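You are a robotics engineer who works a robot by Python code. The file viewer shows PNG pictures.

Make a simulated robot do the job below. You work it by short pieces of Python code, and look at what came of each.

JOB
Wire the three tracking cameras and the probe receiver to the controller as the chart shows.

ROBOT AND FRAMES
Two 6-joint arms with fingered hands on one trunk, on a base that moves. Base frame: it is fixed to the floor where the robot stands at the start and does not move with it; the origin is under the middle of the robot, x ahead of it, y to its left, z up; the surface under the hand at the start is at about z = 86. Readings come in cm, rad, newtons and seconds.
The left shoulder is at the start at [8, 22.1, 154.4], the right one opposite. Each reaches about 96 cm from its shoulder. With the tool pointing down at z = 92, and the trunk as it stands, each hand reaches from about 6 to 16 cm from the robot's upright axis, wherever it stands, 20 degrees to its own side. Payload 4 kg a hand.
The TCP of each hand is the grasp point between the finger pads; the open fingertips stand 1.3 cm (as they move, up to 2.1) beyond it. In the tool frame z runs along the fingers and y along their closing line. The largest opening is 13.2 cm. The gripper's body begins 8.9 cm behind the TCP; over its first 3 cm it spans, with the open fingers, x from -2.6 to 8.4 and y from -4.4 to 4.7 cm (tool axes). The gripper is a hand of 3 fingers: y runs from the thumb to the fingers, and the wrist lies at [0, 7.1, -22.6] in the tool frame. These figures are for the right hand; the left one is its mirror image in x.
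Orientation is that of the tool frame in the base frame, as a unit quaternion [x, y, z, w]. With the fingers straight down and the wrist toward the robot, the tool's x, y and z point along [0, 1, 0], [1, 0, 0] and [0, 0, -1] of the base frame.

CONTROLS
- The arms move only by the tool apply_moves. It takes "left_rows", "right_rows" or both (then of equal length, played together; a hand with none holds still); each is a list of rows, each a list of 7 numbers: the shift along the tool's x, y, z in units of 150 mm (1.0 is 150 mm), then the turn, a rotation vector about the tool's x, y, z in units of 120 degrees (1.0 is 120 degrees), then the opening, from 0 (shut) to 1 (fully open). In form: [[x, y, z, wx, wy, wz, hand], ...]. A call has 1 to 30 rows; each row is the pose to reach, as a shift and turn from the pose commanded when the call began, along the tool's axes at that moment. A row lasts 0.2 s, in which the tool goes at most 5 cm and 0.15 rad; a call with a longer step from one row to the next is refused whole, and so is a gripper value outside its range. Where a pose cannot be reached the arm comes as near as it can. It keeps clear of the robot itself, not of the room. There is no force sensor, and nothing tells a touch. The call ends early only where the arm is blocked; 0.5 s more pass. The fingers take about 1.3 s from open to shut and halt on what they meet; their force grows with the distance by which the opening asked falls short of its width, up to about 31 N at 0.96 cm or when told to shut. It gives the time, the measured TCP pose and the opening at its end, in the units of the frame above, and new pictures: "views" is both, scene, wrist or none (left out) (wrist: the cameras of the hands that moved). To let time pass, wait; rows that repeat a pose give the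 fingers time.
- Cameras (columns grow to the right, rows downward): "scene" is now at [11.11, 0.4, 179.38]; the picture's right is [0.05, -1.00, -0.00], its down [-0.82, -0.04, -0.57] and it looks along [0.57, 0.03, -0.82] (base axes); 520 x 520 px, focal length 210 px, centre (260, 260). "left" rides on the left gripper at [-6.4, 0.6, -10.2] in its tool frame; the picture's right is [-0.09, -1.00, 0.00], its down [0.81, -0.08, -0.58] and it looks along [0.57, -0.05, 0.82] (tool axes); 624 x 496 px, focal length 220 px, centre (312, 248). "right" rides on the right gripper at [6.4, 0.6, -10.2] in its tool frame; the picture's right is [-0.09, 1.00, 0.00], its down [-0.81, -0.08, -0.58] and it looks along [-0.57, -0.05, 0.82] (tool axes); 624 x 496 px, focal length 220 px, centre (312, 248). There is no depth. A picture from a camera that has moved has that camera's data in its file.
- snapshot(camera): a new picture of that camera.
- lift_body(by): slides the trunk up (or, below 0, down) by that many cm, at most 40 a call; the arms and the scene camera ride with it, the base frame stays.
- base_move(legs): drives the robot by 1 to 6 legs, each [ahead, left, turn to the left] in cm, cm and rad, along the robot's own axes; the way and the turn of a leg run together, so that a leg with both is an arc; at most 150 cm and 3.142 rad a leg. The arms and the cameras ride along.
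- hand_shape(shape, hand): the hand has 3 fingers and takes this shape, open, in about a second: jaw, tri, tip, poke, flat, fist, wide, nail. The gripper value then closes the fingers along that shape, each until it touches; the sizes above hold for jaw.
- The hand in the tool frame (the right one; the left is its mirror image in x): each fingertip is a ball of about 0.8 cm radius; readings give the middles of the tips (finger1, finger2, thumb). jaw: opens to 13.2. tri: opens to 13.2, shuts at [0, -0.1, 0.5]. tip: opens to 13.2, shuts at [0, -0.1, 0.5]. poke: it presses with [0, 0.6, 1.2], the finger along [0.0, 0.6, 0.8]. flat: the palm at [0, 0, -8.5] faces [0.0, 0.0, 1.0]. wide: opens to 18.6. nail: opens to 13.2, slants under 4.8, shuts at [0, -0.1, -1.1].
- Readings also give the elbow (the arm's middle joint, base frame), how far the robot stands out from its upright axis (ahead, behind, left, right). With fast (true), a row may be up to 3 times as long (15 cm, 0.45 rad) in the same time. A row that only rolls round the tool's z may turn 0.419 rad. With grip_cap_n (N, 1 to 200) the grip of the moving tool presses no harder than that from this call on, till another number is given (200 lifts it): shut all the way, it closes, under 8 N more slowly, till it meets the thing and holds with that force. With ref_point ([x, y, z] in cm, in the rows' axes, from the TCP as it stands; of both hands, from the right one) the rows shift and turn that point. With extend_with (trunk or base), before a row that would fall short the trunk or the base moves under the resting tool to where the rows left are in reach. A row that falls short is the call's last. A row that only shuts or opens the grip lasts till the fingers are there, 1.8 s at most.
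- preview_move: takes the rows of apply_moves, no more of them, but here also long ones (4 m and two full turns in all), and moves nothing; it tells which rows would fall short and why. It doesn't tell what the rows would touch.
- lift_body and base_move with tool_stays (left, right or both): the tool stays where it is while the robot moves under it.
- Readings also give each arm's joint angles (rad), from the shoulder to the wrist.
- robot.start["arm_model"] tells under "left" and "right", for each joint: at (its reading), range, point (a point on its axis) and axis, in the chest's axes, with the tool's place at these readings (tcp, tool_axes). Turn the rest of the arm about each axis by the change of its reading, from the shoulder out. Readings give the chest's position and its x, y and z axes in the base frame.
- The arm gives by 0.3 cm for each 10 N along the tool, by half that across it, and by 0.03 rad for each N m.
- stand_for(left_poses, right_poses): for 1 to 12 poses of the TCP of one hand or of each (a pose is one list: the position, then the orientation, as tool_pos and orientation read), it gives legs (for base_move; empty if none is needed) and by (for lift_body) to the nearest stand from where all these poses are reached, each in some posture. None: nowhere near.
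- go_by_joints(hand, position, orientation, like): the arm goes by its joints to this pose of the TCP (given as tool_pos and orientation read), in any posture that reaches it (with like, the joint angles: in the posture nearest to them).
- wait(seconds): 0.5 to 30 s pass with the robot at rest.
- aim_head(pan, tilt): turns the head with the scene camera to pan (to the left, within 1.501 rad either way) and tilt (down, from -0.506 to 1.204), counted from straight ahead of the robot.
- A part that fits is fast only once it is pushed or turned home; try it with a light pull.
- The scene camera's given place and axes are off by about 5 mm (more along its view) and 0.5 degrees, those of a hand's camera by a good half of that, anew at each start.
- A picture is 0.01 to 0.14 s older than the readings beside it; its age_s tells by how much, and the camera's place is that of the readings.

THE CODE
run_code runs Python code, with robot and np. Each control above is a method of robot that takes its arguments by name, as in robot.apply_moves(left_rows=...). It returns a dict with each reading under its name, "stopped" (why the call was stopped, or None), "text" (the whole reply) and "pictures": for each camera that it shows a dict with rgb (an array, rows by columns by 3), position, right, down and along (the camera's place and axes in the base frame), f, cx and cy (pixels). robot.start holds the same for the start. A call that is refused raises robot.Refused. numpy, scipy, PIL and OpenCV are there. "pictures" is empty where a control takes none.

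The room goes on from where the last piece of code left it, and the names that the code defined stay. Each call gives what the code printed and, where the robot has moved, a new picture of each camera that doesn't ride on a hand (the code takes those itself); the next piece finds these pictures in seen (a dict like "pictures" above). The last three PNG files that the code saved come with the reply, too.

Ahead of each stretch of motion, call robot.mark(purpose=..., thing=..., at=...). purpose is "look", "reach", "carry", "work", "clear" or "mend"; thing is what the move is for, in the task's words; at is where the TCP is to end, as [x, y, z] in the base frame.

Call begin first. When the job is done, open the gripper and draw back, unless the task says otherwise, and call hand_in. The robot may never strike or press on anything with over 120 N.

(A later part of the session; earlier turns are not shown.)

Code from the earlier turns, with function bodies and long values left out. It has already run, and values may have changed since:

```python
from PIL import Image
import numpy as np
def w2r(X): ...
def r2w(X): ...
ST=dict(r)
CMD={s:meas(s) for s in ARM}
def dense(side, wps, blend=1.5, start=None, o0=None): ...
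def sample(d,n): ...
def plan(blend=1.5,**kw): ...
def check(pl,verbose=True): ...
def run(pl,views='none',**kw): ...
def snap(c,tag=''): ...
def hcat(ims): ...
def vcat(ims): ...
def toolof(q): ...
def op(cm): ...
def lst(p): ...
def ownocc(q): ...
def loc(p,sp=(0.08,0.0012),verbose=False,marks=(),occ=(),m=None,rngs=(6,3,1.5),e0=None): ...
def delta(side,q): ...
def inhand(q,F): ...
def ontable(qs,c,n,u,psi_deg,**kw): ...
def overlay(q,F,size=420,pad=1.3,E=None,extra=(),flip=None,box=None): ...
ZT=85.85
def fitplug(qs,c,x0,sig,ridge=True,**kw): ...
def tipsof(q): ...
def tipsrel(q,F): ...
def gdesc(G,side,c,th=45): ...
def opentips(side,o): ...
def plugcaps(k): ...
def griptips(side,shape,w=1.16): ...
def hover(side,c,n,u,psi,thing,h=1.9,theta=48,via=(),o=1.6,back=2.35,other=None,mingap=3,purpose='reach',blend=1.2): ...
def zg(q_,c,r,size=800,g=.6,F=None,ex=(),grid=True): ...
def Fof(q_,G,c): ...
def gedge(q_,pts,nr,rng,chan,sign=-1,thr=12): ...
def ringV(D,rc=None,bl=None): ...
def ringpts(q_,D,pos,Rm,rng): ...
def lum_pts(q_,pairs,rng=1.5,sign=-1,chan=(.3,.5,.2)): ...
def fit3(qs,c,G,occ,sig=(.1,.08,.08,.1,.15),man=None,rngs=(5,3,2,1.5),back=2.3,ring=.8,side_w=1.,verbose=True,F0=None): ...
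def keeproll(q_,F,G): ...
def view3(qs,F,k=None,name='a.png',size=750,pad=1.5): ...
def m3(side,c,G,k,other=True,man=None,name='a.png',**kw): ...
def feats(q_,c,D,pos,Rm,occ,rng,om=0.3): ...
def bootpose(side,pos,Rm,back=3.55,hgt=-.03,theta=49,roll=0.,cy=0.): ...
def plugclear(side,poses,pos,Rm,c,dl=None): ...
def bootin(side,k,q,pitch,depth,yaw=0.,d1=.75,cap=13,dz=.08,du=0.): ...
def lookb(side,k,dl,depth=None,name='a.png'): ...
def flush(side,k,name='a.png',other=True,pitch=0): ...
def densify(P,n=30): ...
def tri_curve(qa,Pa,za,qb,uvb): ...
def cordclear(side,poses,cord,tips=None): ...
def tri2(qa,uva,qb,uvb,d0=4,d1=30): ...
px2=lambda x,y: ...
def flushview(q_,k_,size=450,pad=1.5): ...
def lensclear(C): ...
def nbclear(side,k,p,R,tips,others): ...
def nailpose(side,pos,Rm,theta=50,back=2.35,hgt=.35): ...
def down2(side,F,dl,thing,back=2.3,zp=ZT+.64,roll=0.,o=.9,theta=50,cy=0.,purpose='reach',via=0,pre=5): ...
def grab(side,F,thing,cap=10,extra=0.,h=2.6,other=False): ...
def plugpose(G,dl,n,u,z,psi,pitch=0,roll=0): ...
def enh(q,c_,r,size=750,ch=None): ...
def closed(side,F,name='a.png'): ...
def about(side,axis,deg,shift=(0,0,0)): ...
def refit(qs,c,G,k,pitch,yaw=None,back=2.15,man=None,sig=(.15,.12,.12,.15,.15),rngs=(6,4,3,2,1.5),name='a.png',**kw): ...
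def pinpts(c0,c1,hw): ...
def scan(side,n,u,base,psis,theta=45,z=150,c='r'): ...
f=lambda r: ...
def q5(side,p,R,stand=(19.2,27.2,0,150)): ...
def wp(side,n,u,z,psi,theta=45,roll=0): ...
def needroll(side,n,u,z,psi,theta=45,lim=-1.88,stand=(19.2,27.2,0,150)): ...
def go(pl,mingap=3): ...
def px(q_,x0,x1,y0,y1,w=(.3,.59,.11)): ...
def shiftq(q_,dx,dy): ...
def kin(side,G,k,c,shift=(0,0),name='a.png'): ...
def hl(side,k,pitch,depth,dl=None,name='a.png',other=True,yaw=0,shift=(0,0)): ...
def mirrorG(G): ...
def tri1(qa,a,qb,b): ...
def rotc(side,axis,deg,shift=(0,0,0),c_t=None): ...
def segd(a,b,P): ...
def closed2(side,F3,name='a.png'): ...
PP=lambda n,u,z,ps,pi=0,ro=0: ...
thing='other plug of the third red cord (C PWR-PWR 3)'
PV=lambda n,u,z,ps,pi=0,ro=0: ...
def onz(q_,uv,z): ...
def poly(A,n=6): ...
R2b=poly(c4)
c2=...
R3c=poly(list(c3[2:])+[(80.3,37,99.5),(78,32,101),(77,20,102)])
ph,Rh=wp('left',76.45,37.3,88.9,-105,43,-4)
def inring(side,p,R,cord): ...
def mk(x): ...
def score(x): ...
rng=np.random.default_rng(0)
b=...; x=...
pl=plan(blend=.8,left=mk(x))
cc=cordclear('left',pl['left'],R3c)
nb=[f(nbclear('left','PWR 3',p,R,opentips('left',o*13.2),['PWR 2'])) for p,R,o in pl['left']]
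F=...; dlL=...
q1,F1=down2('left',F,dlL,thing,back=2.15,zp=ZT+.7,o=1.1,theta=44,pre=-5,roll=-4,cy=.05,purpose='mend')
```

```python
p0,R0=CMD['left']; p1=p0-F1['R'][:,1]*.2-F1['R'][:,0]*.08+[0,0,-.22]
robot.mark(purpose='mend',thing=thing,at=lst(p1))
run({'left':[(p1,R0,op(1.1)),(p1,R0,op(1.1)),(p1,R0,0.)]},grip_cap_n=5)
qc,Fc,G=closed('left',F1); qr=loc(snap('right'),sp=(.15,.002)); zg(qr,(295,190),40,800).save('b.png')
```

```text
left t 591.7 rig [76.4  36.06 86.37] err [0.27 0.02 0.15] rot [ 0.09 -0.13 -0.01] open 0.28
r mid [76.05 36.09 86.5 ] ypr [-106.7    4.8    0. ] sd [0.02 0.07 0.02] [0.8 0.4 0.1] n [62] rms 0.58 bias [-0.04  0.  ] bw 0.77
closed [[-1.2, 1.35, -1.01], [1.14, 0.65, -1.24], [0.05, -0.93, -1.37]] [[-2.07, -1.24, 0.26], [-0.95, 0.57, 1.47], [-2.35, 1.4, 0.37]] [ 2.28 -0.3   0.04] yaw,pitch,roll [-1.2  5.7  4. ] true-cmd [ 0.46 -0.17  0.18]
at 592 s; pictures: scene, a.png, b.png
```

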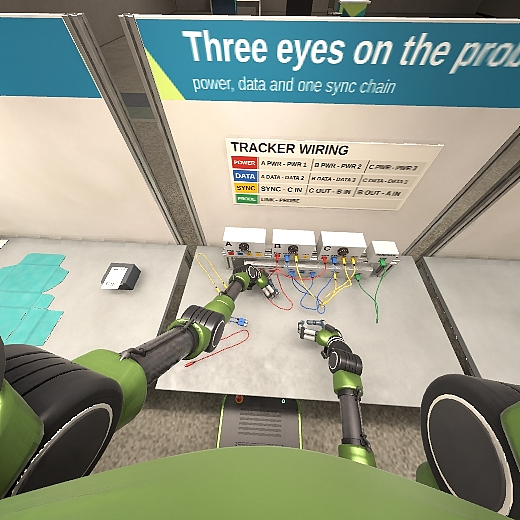

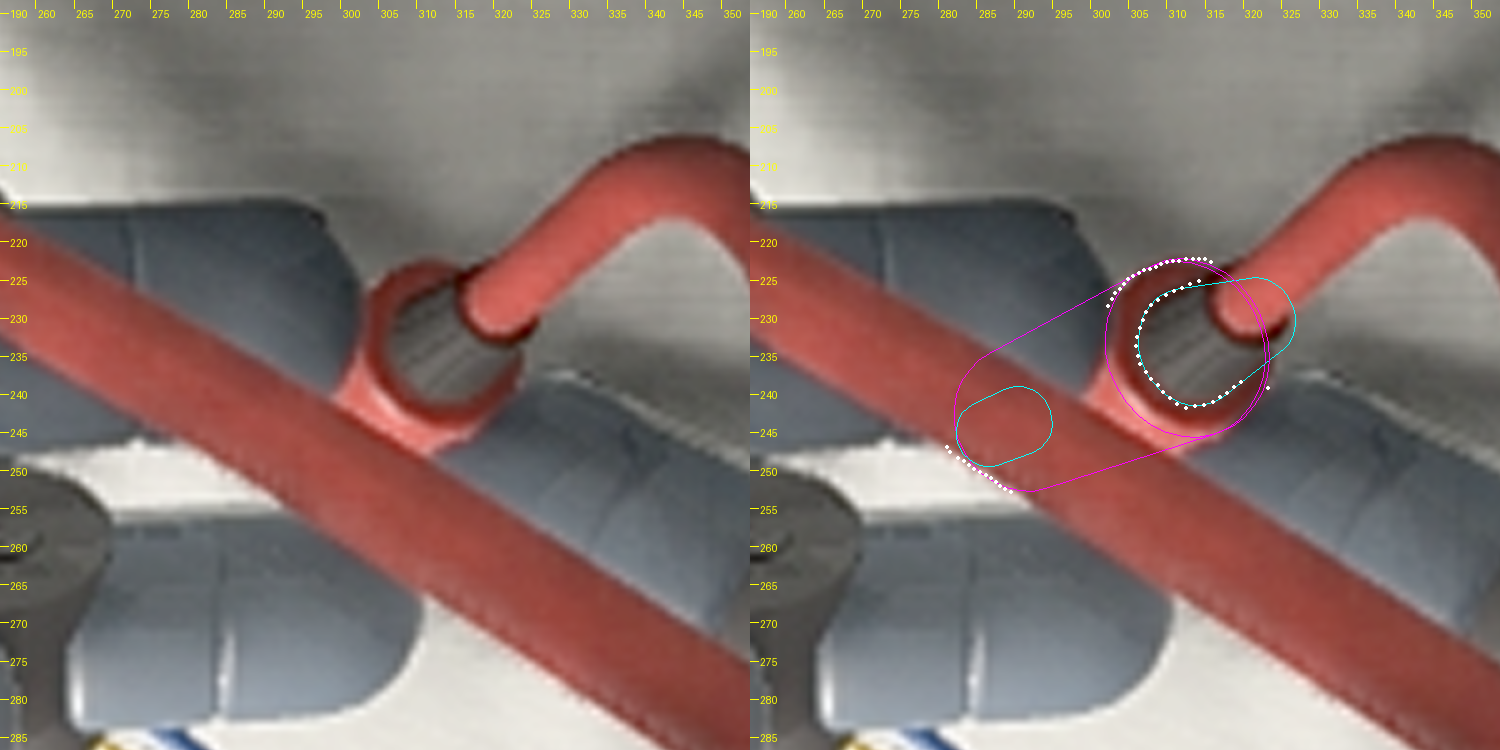

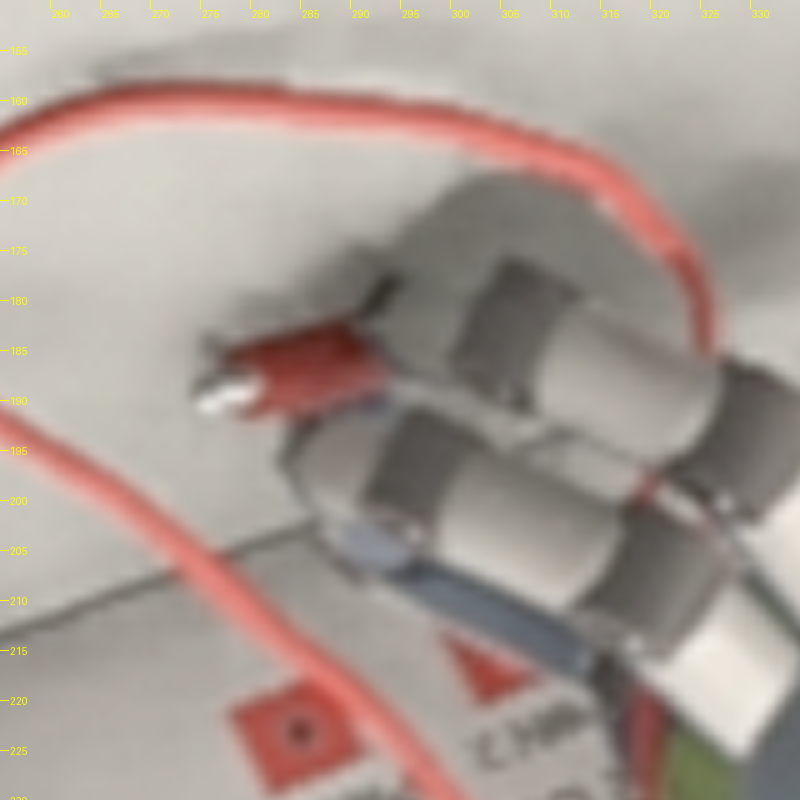

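```python
def mask(q_,uv,d=3.): return np.array([q_['position']+d*(q_['along']+q_['right']*(a-q_['cx'])/q_['f']+q_['down']*(b-q_['cy'])/q_['f']) for a,b in uv])
mk_=mask(qc,[(255,214),(355,273),(345,290),(250,230)])
Fc=fitplug([qc,qr],'r',F1['x'],[.15,.15,.05,.1,.03,.001],occ=[ownocc(qc)+[mk_],ownocc(qc)+ownocc(qr)],sb=.1,rngs=(4,3,2,1.5),ridge=False); G=inhand(qc,Fc)
print(tipsrel(qc,Fc).round(2).tolist(),gdesc(G,'left','r')); view3([qc,qr],Fc,pad=2.2)
```

```text
r mid [76.31 36.33 86.49] ypr [-95.6   0.4   0. ] sd [0.04 0.06 0.02] [1.6 0.9 0.1] n [50, 19] rms 0.34 bias [-0.1  -0.05] bw 0.73
[[-2.06, -1.33, 0.22], [-0.7, 0.25, 1.51], [-1.83, 1.31, 0.31]] ('front face from pinch', array([ 1.97,  0.17, -0.06]), 'yaw,pitch,roll', array([10.1,  2.1,  3.7]))
at 592 s; pictures: a.png
```

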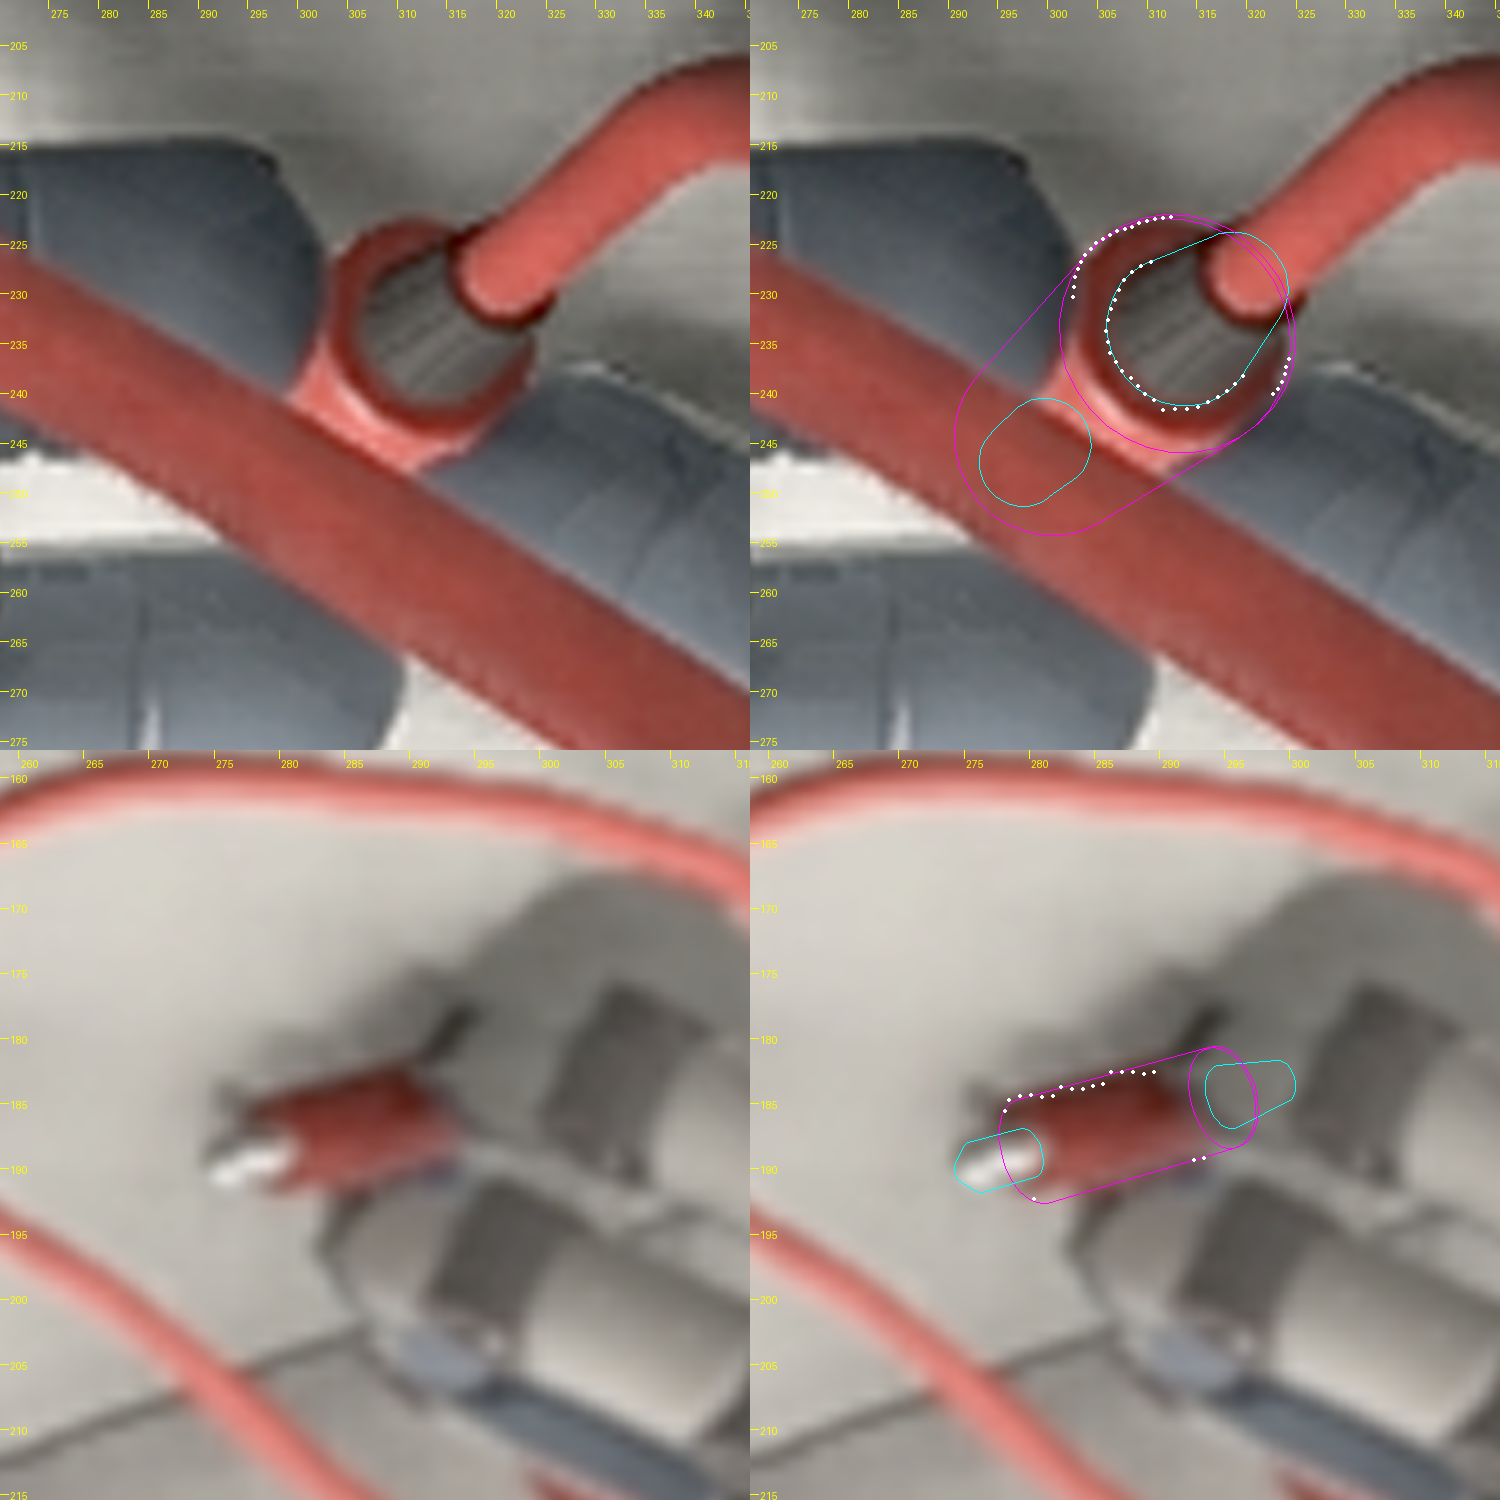

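```python
p0,R0=CMD['left']; dl0=(r2w([.1,0,-.1]),np.eye(3)); print(w2r(c2[5][:3]) if False else c2[5:])
PV=lambda n,u,z,ps,pi=0,ro=0,b=2.2: plugpose(G,dl0,n+b*np.cos(np.radians(ps)),u+b*np.sin(np.radians(ps)),z,ps,pi,ro)
a1=PV(75.8,37.3,90.1,-96); a2=PV(72.4,39.8,90.0,-97); a3=PV(72.4,39.8,88.3,-97)
pl=plan(blend=1.,left=[(p0+[0,0,1.2],R0,0.,.4),(*a1,0.,.6),(*a2,0.,.7),(*a3,0.,.45)])
robot.mark(purpose='mend',thing=thing,at=lst(a3[0]))
if check(pl):
    run(pl,grip_cap_n=8)
    q=loc(snap('left'),sp=(.15,.002),verbose=True); qr=loc(snap('right'),sp=(.15,.002))
    F2,G2=refit([q,qr],'r',G,None,0,back=2.1,sig=(.2,.2,.2,.12,.15)); print('pivot',w2r(F2['pos']-F2['R'][:,0]*2.2)-[0,0,ZT],ST['left_fingertips'],w2r(delta('left',q)[0]).round(2))
    hcat([zg(q,(320,240),110,800),zg(qr,(315,175),50,800)]).save('b.png')
```

```text
[[72.711 40.258 88.026  0.12 ]
 [71.748 39.442 88.01   0.051]]
left rows 6 min margin [1.61 1.39 0.7  2.31 1.19 0.24] max step 0.13 end q [-0.23  0.25  0.    1.05  0.5  -0.78 -2.72]
left t 593.6 rig [72.57 38.77 88.36] err [0.1  0.19 0.05] rot [-0.01 -0.11  0.09] open 0.19
loc left 455 5 pts 122 e [ 0.06  0.   -0.01] [-0.19 -0.06 -0.02] sd [0.037 0.022 0.018] bias 0.18 rms 0.24
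pivot shift [-0.01 -0.16 -0.12] yaw,pitch [-97.7   0.7] tip sd [0.004 0.056 0.018] n [90, 20] rms 0.19
front face from pinch [ 2.12  0.19 -0.15] yaw,pitch,roll [9.3 2.7 3.7] tips rel [[-2.22, -1.22, 0.23], [-0.84, 0.25, 1.62], [-2.0, 1.3, 0.43]]
pivot [72.471 39.642  2.404] [[-1.23, 1.19, -0.97], [1.14, 0.65, -1.24], [0.05, -0.93, -1.37]] [ 0.18 -0.   -0.02]
at 594 s; pictures: scene, a.png, b.png
```

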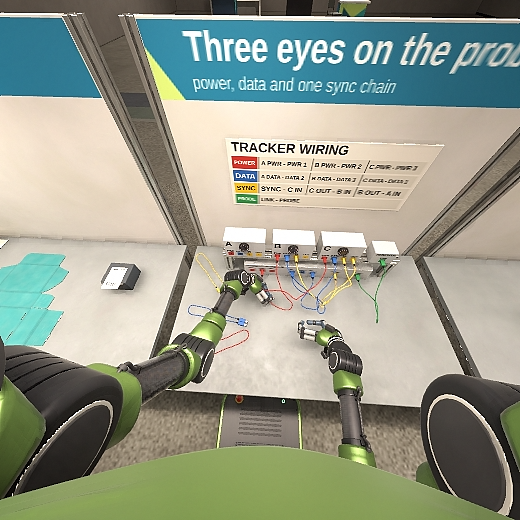

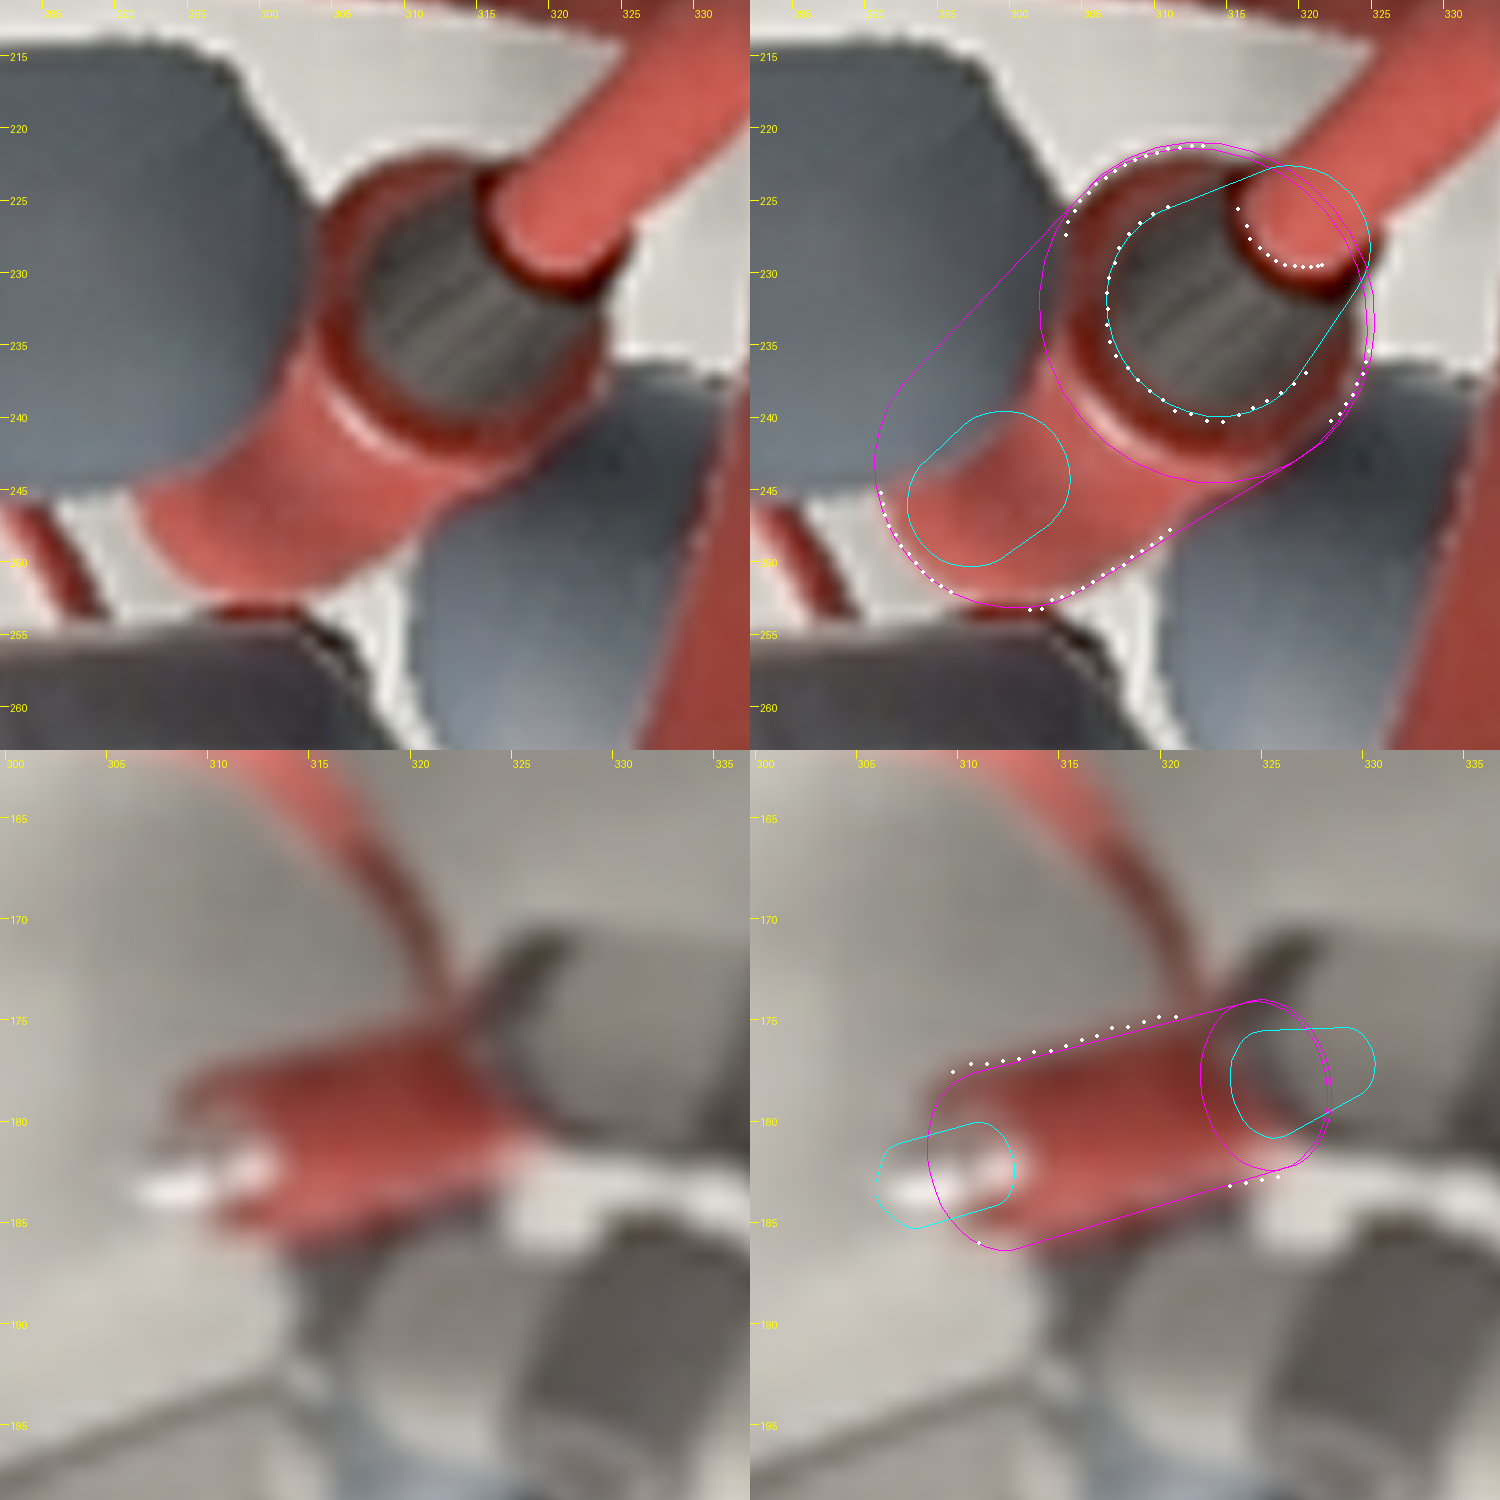

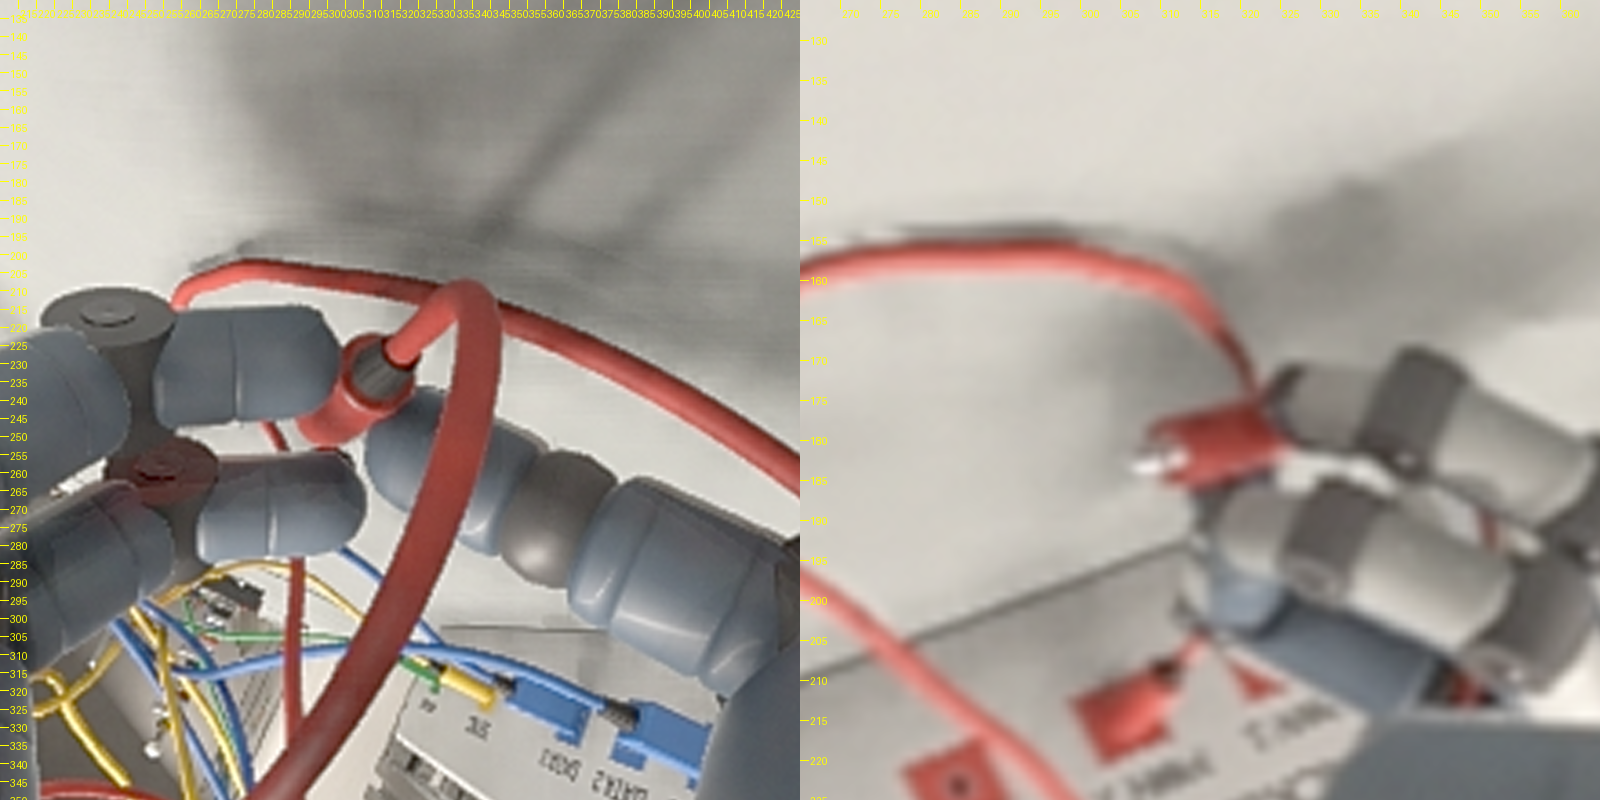

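```python
import inspect
q=loc(snap('left'),sp=(.15,.002)); qr=loc(snap('right'),sp=(.15,.002),occ=ownocc(q))
F2,G2=refit([q,qr],'r',G2,None,name='b.png') if False else (F2,G2)
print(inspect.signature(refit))
print(ST['time_s'],ST['left_fingertips'])
F=Fof(q,G2,'r'); F['E']=[np.zeros((0,2))]*2
hcat([zg(q,(312,215),90,800,F=F),zg(qr,(312,160),45,800,F=F)]).save('a.png')
hcat([Image.fromarray(q['rgb']),Image.fromarray(qr['rgb'])]).save('b.png')
print(w2r(F['pos']-F['R'][:,0]*2.12).round(2),np.degrees(F['x'][3:]))
```

```text
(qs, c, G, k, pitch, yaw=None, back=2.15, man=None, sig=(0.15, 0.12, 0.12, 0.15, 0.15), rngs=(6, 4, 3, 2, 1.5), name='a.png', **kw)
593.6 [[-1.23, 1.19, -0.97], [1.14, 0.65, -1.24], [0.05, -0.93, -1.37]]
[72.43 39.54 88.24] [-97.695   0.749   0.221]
at 594 s; pictures: a.png, b.png
```

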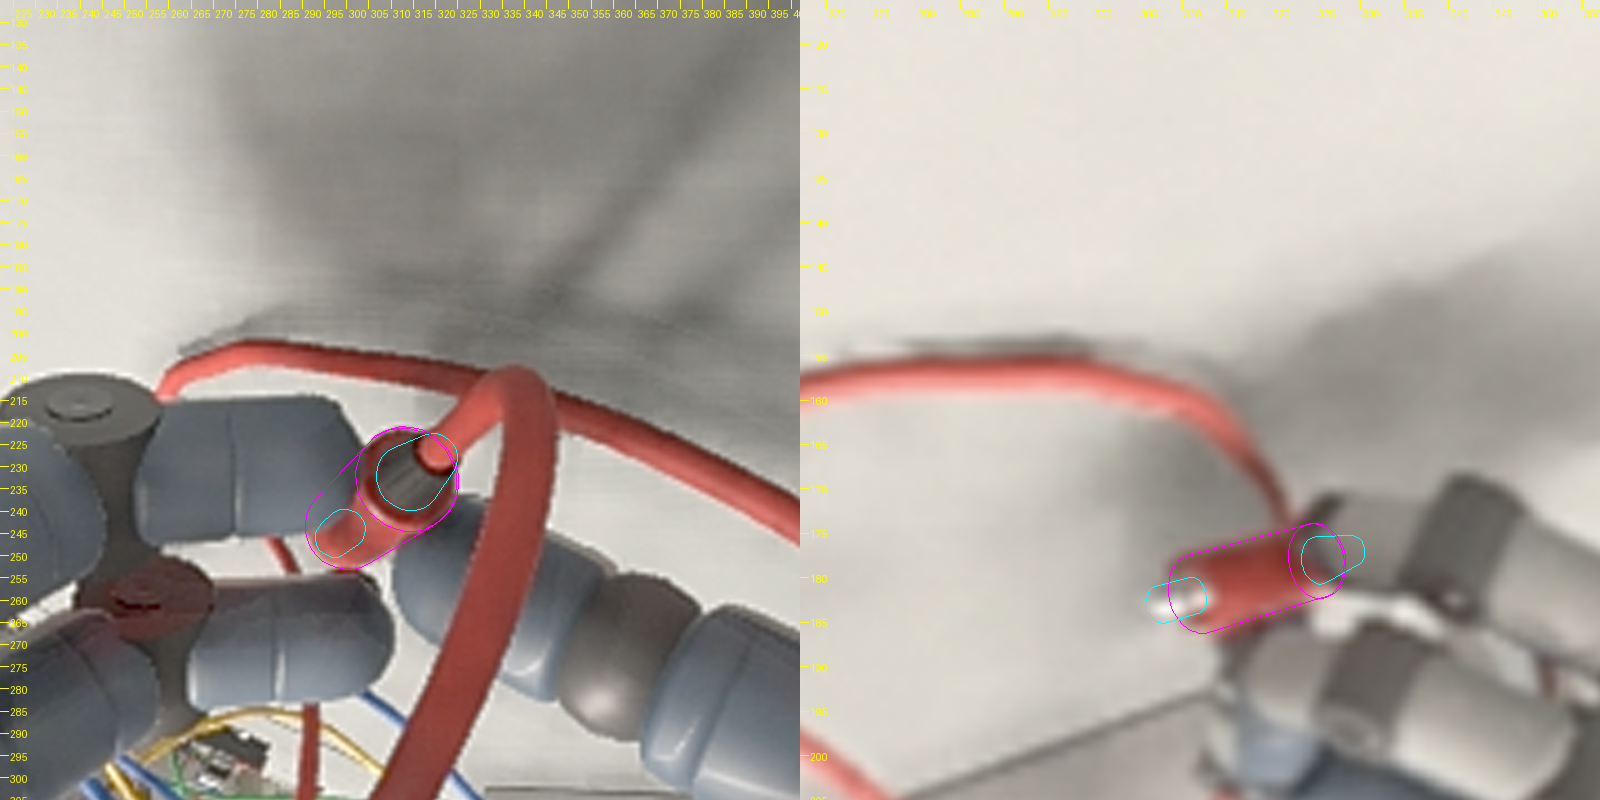

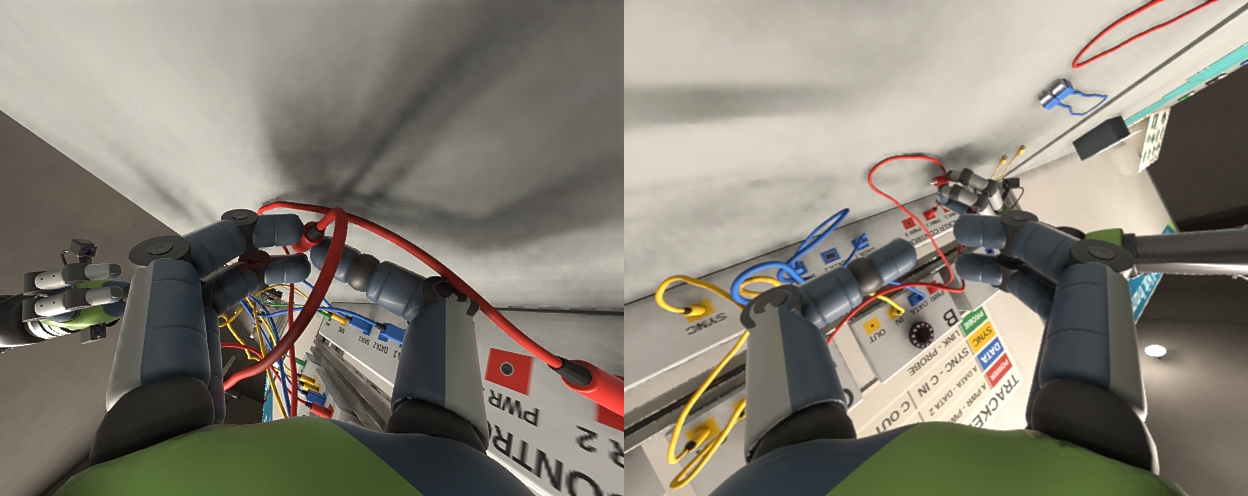

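```python
ua=[(260,210),(268,206),(276,204.5),(290,205.5),(300,207),(312,209),(322,211),(346,217),(360,222),(375,229),(400,243)]
ub=[(255,165),(268,159.5),(280,157.3),(290,157),(300,157.5),(307,159),(312,161),(316,164.5),(319,168),(321.5,173),(323,177),(325,182)]
print(tri2(q,ua,qr,ub).round(2))
for z in (ZT+.22,ZT+.6,ZT+1.0,ZT+1.5):
    print(z-ZT,[w2r(onz(q,u_,z))[:2].round(2).tolist() for u_ in ua[2:9]])
    print('  r',[w2r(onz(qr,u_,z))[:2].round(2).tolist() for u_ in ub[4:10]])
print(w2r(q['position']),w2r(qr['position']))
tp,tR=toolof(q); print(w2r(tipsof(q)[0]@tR.T+tp),w2r(tipsof(q)[1]@tR.T+tp),w2r(tipsof(q)[2]@tR.T+tp))
```

```text
[[68.26 34.23 86.36  0.03]
 [69.04 36.05 86.46  0.08]
 [69.58 36.67 86.35  0.01]
 [70.62 38.17 86.61  0.06]
 [71.25 38.88 86.73  0.05]
 [71.92 39.58 86.83  0.04]
 [72.44 40.03 86.89  0.09]
 [73.56 40.99 87.07  0.02]
 [74.17 41.46 87.22  0.06]
 [74.79 41.93 87.44  0.07]
 [75.72 42.63 87.86  0.32]]
0.21999999999999886 [[69.45, 35.97], [70.46, 36.91], [71.12, 37.41], [71.87, 37.95], [72.47, 38.33], [73.84, 39.03], [74.65, 39.26]]
  r [[69.07, 35.22], [69.9, 36.75], [70.83, 38.11], [72.27, 39.69], [73.82, 41.24], [76.19, 43.29]]
0.5999999999999943 [[69.63, 36.92], [70.57, 37.8], [71.19, 38.26], [71.9, 38.76], [72.46, 39.12], [73.73, 39.78], [74.49, 39.99]]
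  r [[68.27, 34.6], [69.07, 36.06], [69.97, 37.37], [71.35, 38.89], [72.84, 40.38], [75.12, 42.36]]
1.0 [[69.82, 37.92], [70.69, 38.73], [71.27, 39.16], [71.92, 39.62], [72.44, 39.95], [73.62, 40.56], [74.32, 40.76]]
  r [[67.43, 33.94], [68.2, 35.35], [69.06, 36.6], [70.38, 38.06], [71.81, 39.48], [73.99, 41.38]]
1.5 [[70.06, 39.16], [70.85, 39.89], [71.37, 40.28], [71.95, 40.7], [72.42, 40.99], [73.48, 41.54], [74.11, 41.72]]
  r [[66.38, 33.12], [67.11, 34.45], [67.92, 35.63], [69.17, 37.01], [70.52, 38.36], [72.58, 40.15]]
[72.228 50.385 91.855] [48.327 18.985 95.955]
[71.239 39.807 88.475] [72.513 38.262 89.879] [73.706 39.25  88.675]
at 594 s; pictures: none, as the robot has not moved
```

```python
p0,R0=CMD['left']; tp_=p0+r2w([0,.2,-1.35])
robot.mark(purpose='mend',thing=thing+': rest it on the cord for a deeper grip',at=lst(tp_))
run(plan(blend=.5,left=[(tp_,R0,0.,.25)]))
q=loc(snap('left'),sp=(.15,.002)); qr=loc(snap('right'),sp=(.15,.002),occ=ownocc(q))
F3=fit3([q],'r',G2,[ownocc(q)],back=2.12,sig=(.1,.1,.1,.12,.15)); G3=keeproll(q,F3,G2); print(*gdesc(G3,'left','r'),tipsrel(q,F3).round(2).tolist(),ST['left_fingertips'])
print('pivot',w2r(F3['pos']-F3['R'][:,0]*2.12).round(2),np.degrees(F3['x'][3:]).round(1), 'true-cmd',w2r(delta('left',q)[0]).round(2))
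vcat([hcat([zg(q,(312,225),60,700),zg(q,(312,225),60,700,F=F3)]),hcat([zg(qr,(312,168),30,700),zg(qr,(312,168),30,700,F=F3)])]).save('a.png')
```

```text
left t 595.2 rig [72.76 38.85 87.03] err [0.29 0.07 0.07] rot [-0.01 -0.11  0.09] open 0.2
pivot shift [ 0.01 -0.   -0.  ] yaw,pitch [-97.7   0.5] tip sd [0.005 0.059 0.019] n [79] rms 0.21
front face from pinch [ 2.12  0.2  -0.15] yaw,pitch,roll [9.5 2.5 3.7] [[-2.22, -1.23, 0.23], [-0.85, 0.24, 1.62], [-2.0, 1.29, 0.43]] [[-1.23, 1.19, -0.97], [1.14, 0.65, -1.24], [0.05, -0.93, -1.37]]
pivot [72.61 39.75 86.87] [-97.7   0.5   0. ] true-cmd [ 0.31 -0.01 -0.05]
at 595 s; pictures: scene, a.png
```

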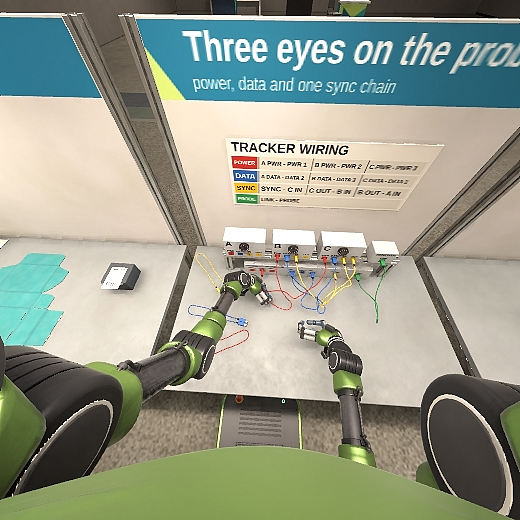

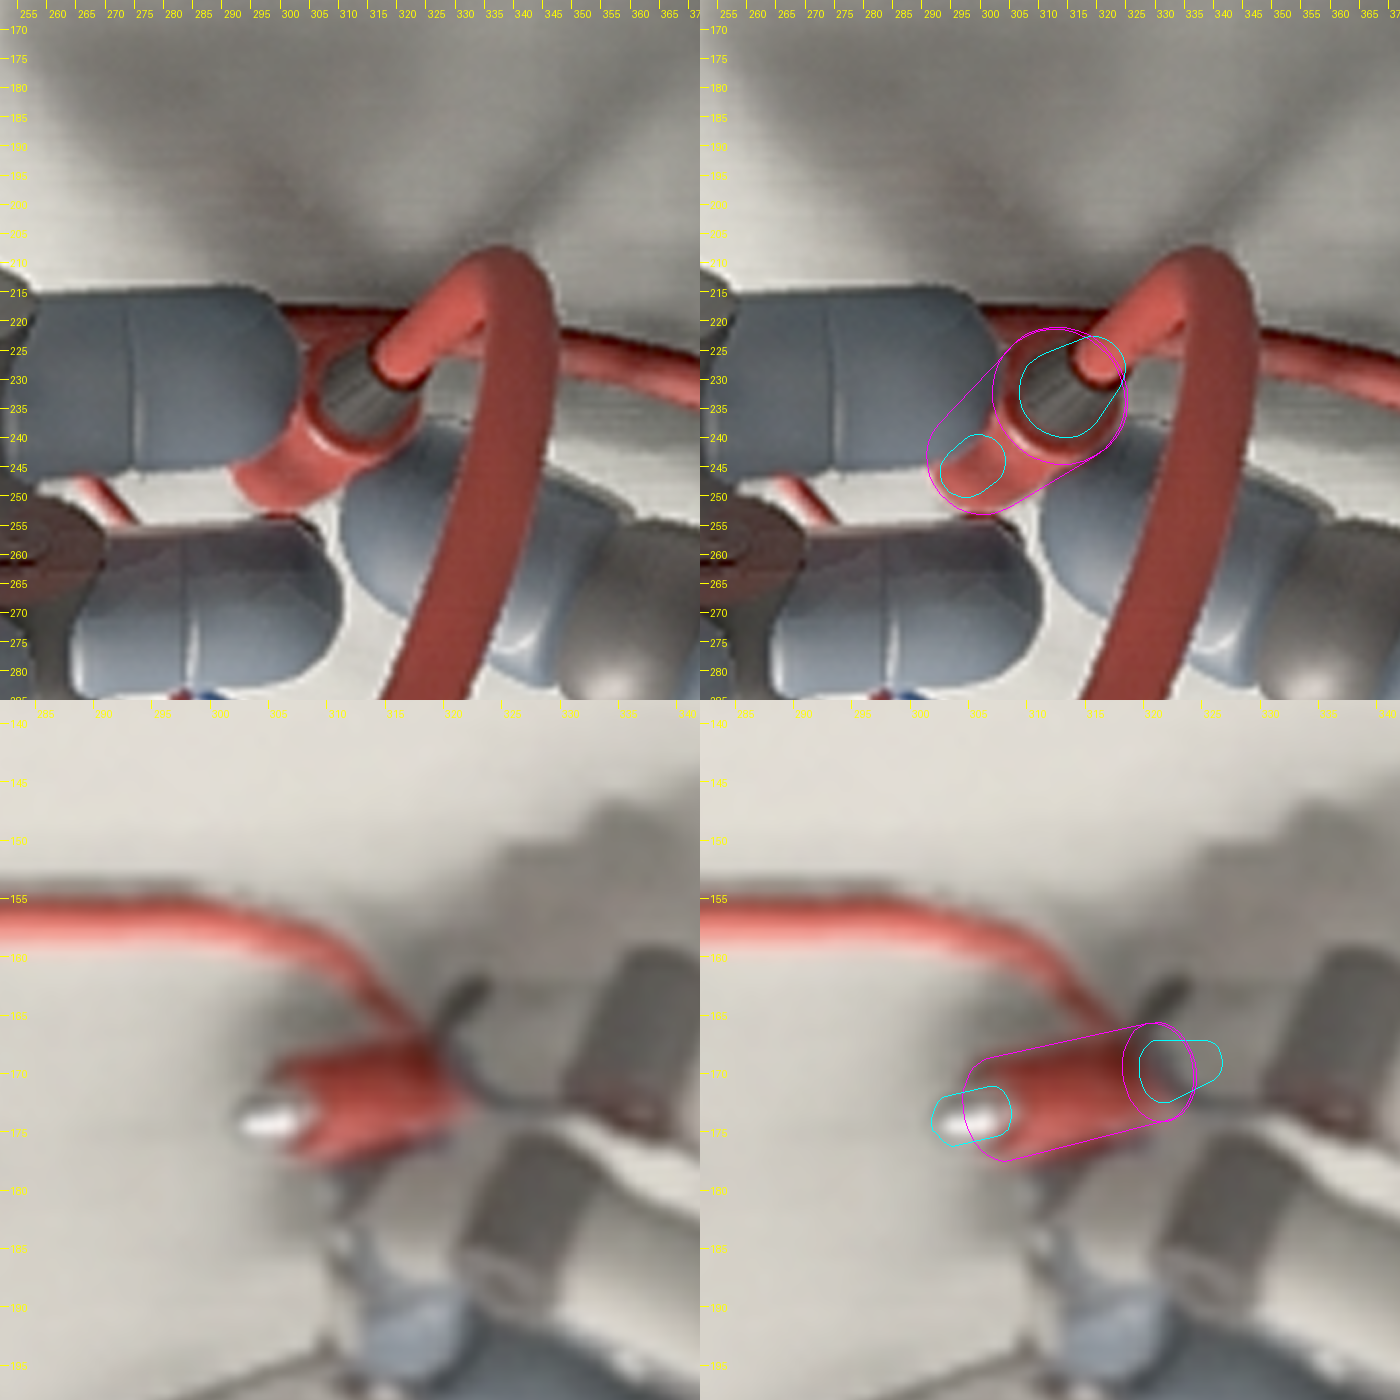

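```python
for u_ in [(303,219.5),(312,220),(320,220.7),(350,224.5),(360,226.5),(370,229)]:
    print(u_,[w2r(onz(q,u_,ZT+h))[:2].round(2).tolist() for h in (.22,.35,.5)])
for u_ in [(300,156.5),(306,158),(310,160),(313,163),(316,165.5)]:
    print('r',u_,[w2r(onz(qr,u_,ZT+h))[:2].round(2).tolist() for h in (.22,.35,.5)])
print(w2r(F3['pos']).round(2), w2r(F3['pos']-F3['R'][:,0]*2.9).round(2))
hcat([Image.fromarray(q['rgb']).resize((936,744)),zg(qr,(305,175),60,744)]).save('a.png')
```

```text
(303, 219.5) [[71.89, 39.4], [71.91, 39.73], [71.93, 40.11]]
(312, 220) [[72.35, 39.9], [72.35, 40.21], [72.35, 40.58]]
(320, 220.7) [[72.73, 40.28], [72.72, 40.59], [72.71, 40.94]]
(350, 224.5) [[74.01, 41.43], [73.96, 41.7], [73.91, 42.01]]
(360, 226.5) [[74.41, 41.7], [74.35, 41.96], [74.28, 42.27]]
(370, 229) [[74.81, 41.92], [74.74, 42.18], [74.66, 42.47]]
r (300, 156.5) [[68.82, 35.1], [68.55, 34.88], [68.24, 34.64]]
r (306, 158) [[69.57, 36.4], [69.29, 36.17], [68.97, 35.91]]
r (310, 160) [[70.39, 37.51], [70.1, 37.27], [69.77, 36.99]]
r (313, 163) [[71.52, 38.68], [71.22, 38.43], [70.87, 38.13]]
r (316, 165.5) [[72.61, 39.89], [72.29, 39.62], [71.92, 39.3]]
[72.32 37.65 86.89] [72.71 40.52 86.87]
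at 595 s; pictures: a.png
```

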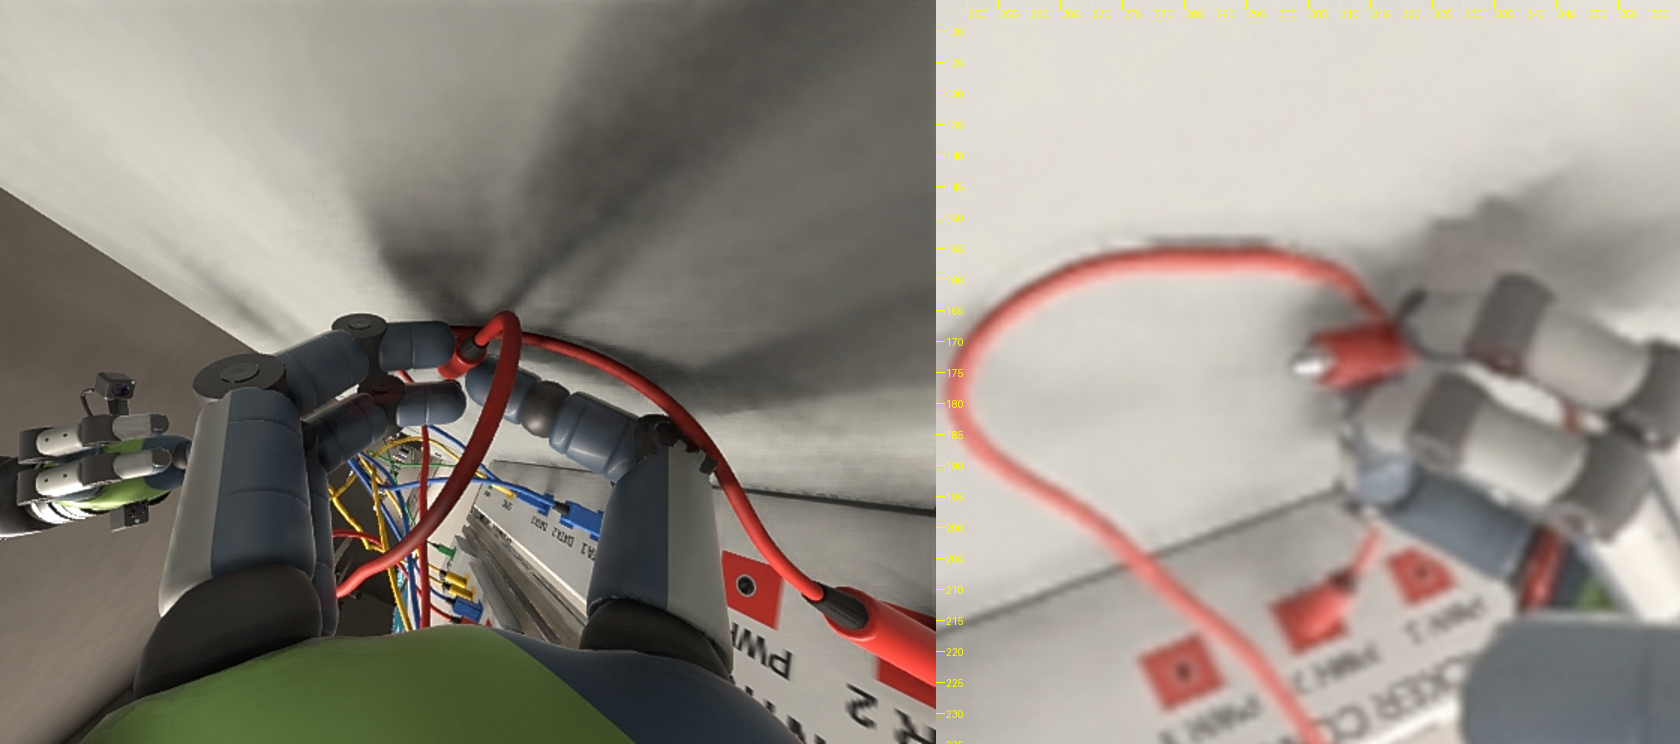

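```python
p0,R0=CMD['left']; ax=F3['R'][:,0]; tp_=p0+np.array([0,0,-.33])-ax*.12
robot.mark(purpose='mend',thing=thing+': deeper grip',at=lst(tp_))
run({'left':[(p0,R0,op(1.1)),(p0+(tp_-p0)*.5,R0,op(1.1)),(tp_,R0,op(1.1))]})
q=loc(snap('left'),sp=(.15,.002)); qr=loc(snap('right'),sp=(.15,.002),occ=ownocc(q))
F4=fitplug([q],'r',F3['x'],[.2,.2,.2,.15,.2,.001],occ=[ownocc(q)],sb=.1,rngs=(6,4,3,2,1.5),ridge=False)
print(tipsrel(q,F4).round(2).tolist(),ST['left_fingertips'],np.degrees(F4['x'][3:]).round(1),w2r(F4['pos']-F4['R'][:,0]*2.3).round(2),'true-cmd',w2r(delta('left',q)[0]).round(2))
vcat([hcat([zg(q,(312,225),45,700),zg(q,(312,225),45,700,F=F4)]),hcat([zg(qr,(312,168),24,700),zg(qr,(312,168),24,700,F=F4)])]).save('a.png')
```

```text
left t 596.6 rig [72.69 38.85 86.67] err [ 0.2  -0.05  0.04] rot [-0.01 -0.11  0.09] open 1.26
r mid [72.64 39.42 86.81] ypr [-89.4 -10.7  -0. ] sd [0.01 0.11 0.03] [0.3 0.4 0.1] n [56] rms 0.18 bias [-0.04  0.  ] bw 0.73
[[-2.19, -1.4, 0.04], [-0.63, -0.59, 1.71], [-1.47, 1.81, -0.16]] [[-1.27, 1.39, -1.1], [1.15, 1.26, -1.05], [-0.03, -1.61, -1.23]] [-89.4 -10.7  -0. ] [72.63 40.26 86.96] true-cmd [ 0.29 -0.12  0.01]
at 597 s; pictures: scene, a.png
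```

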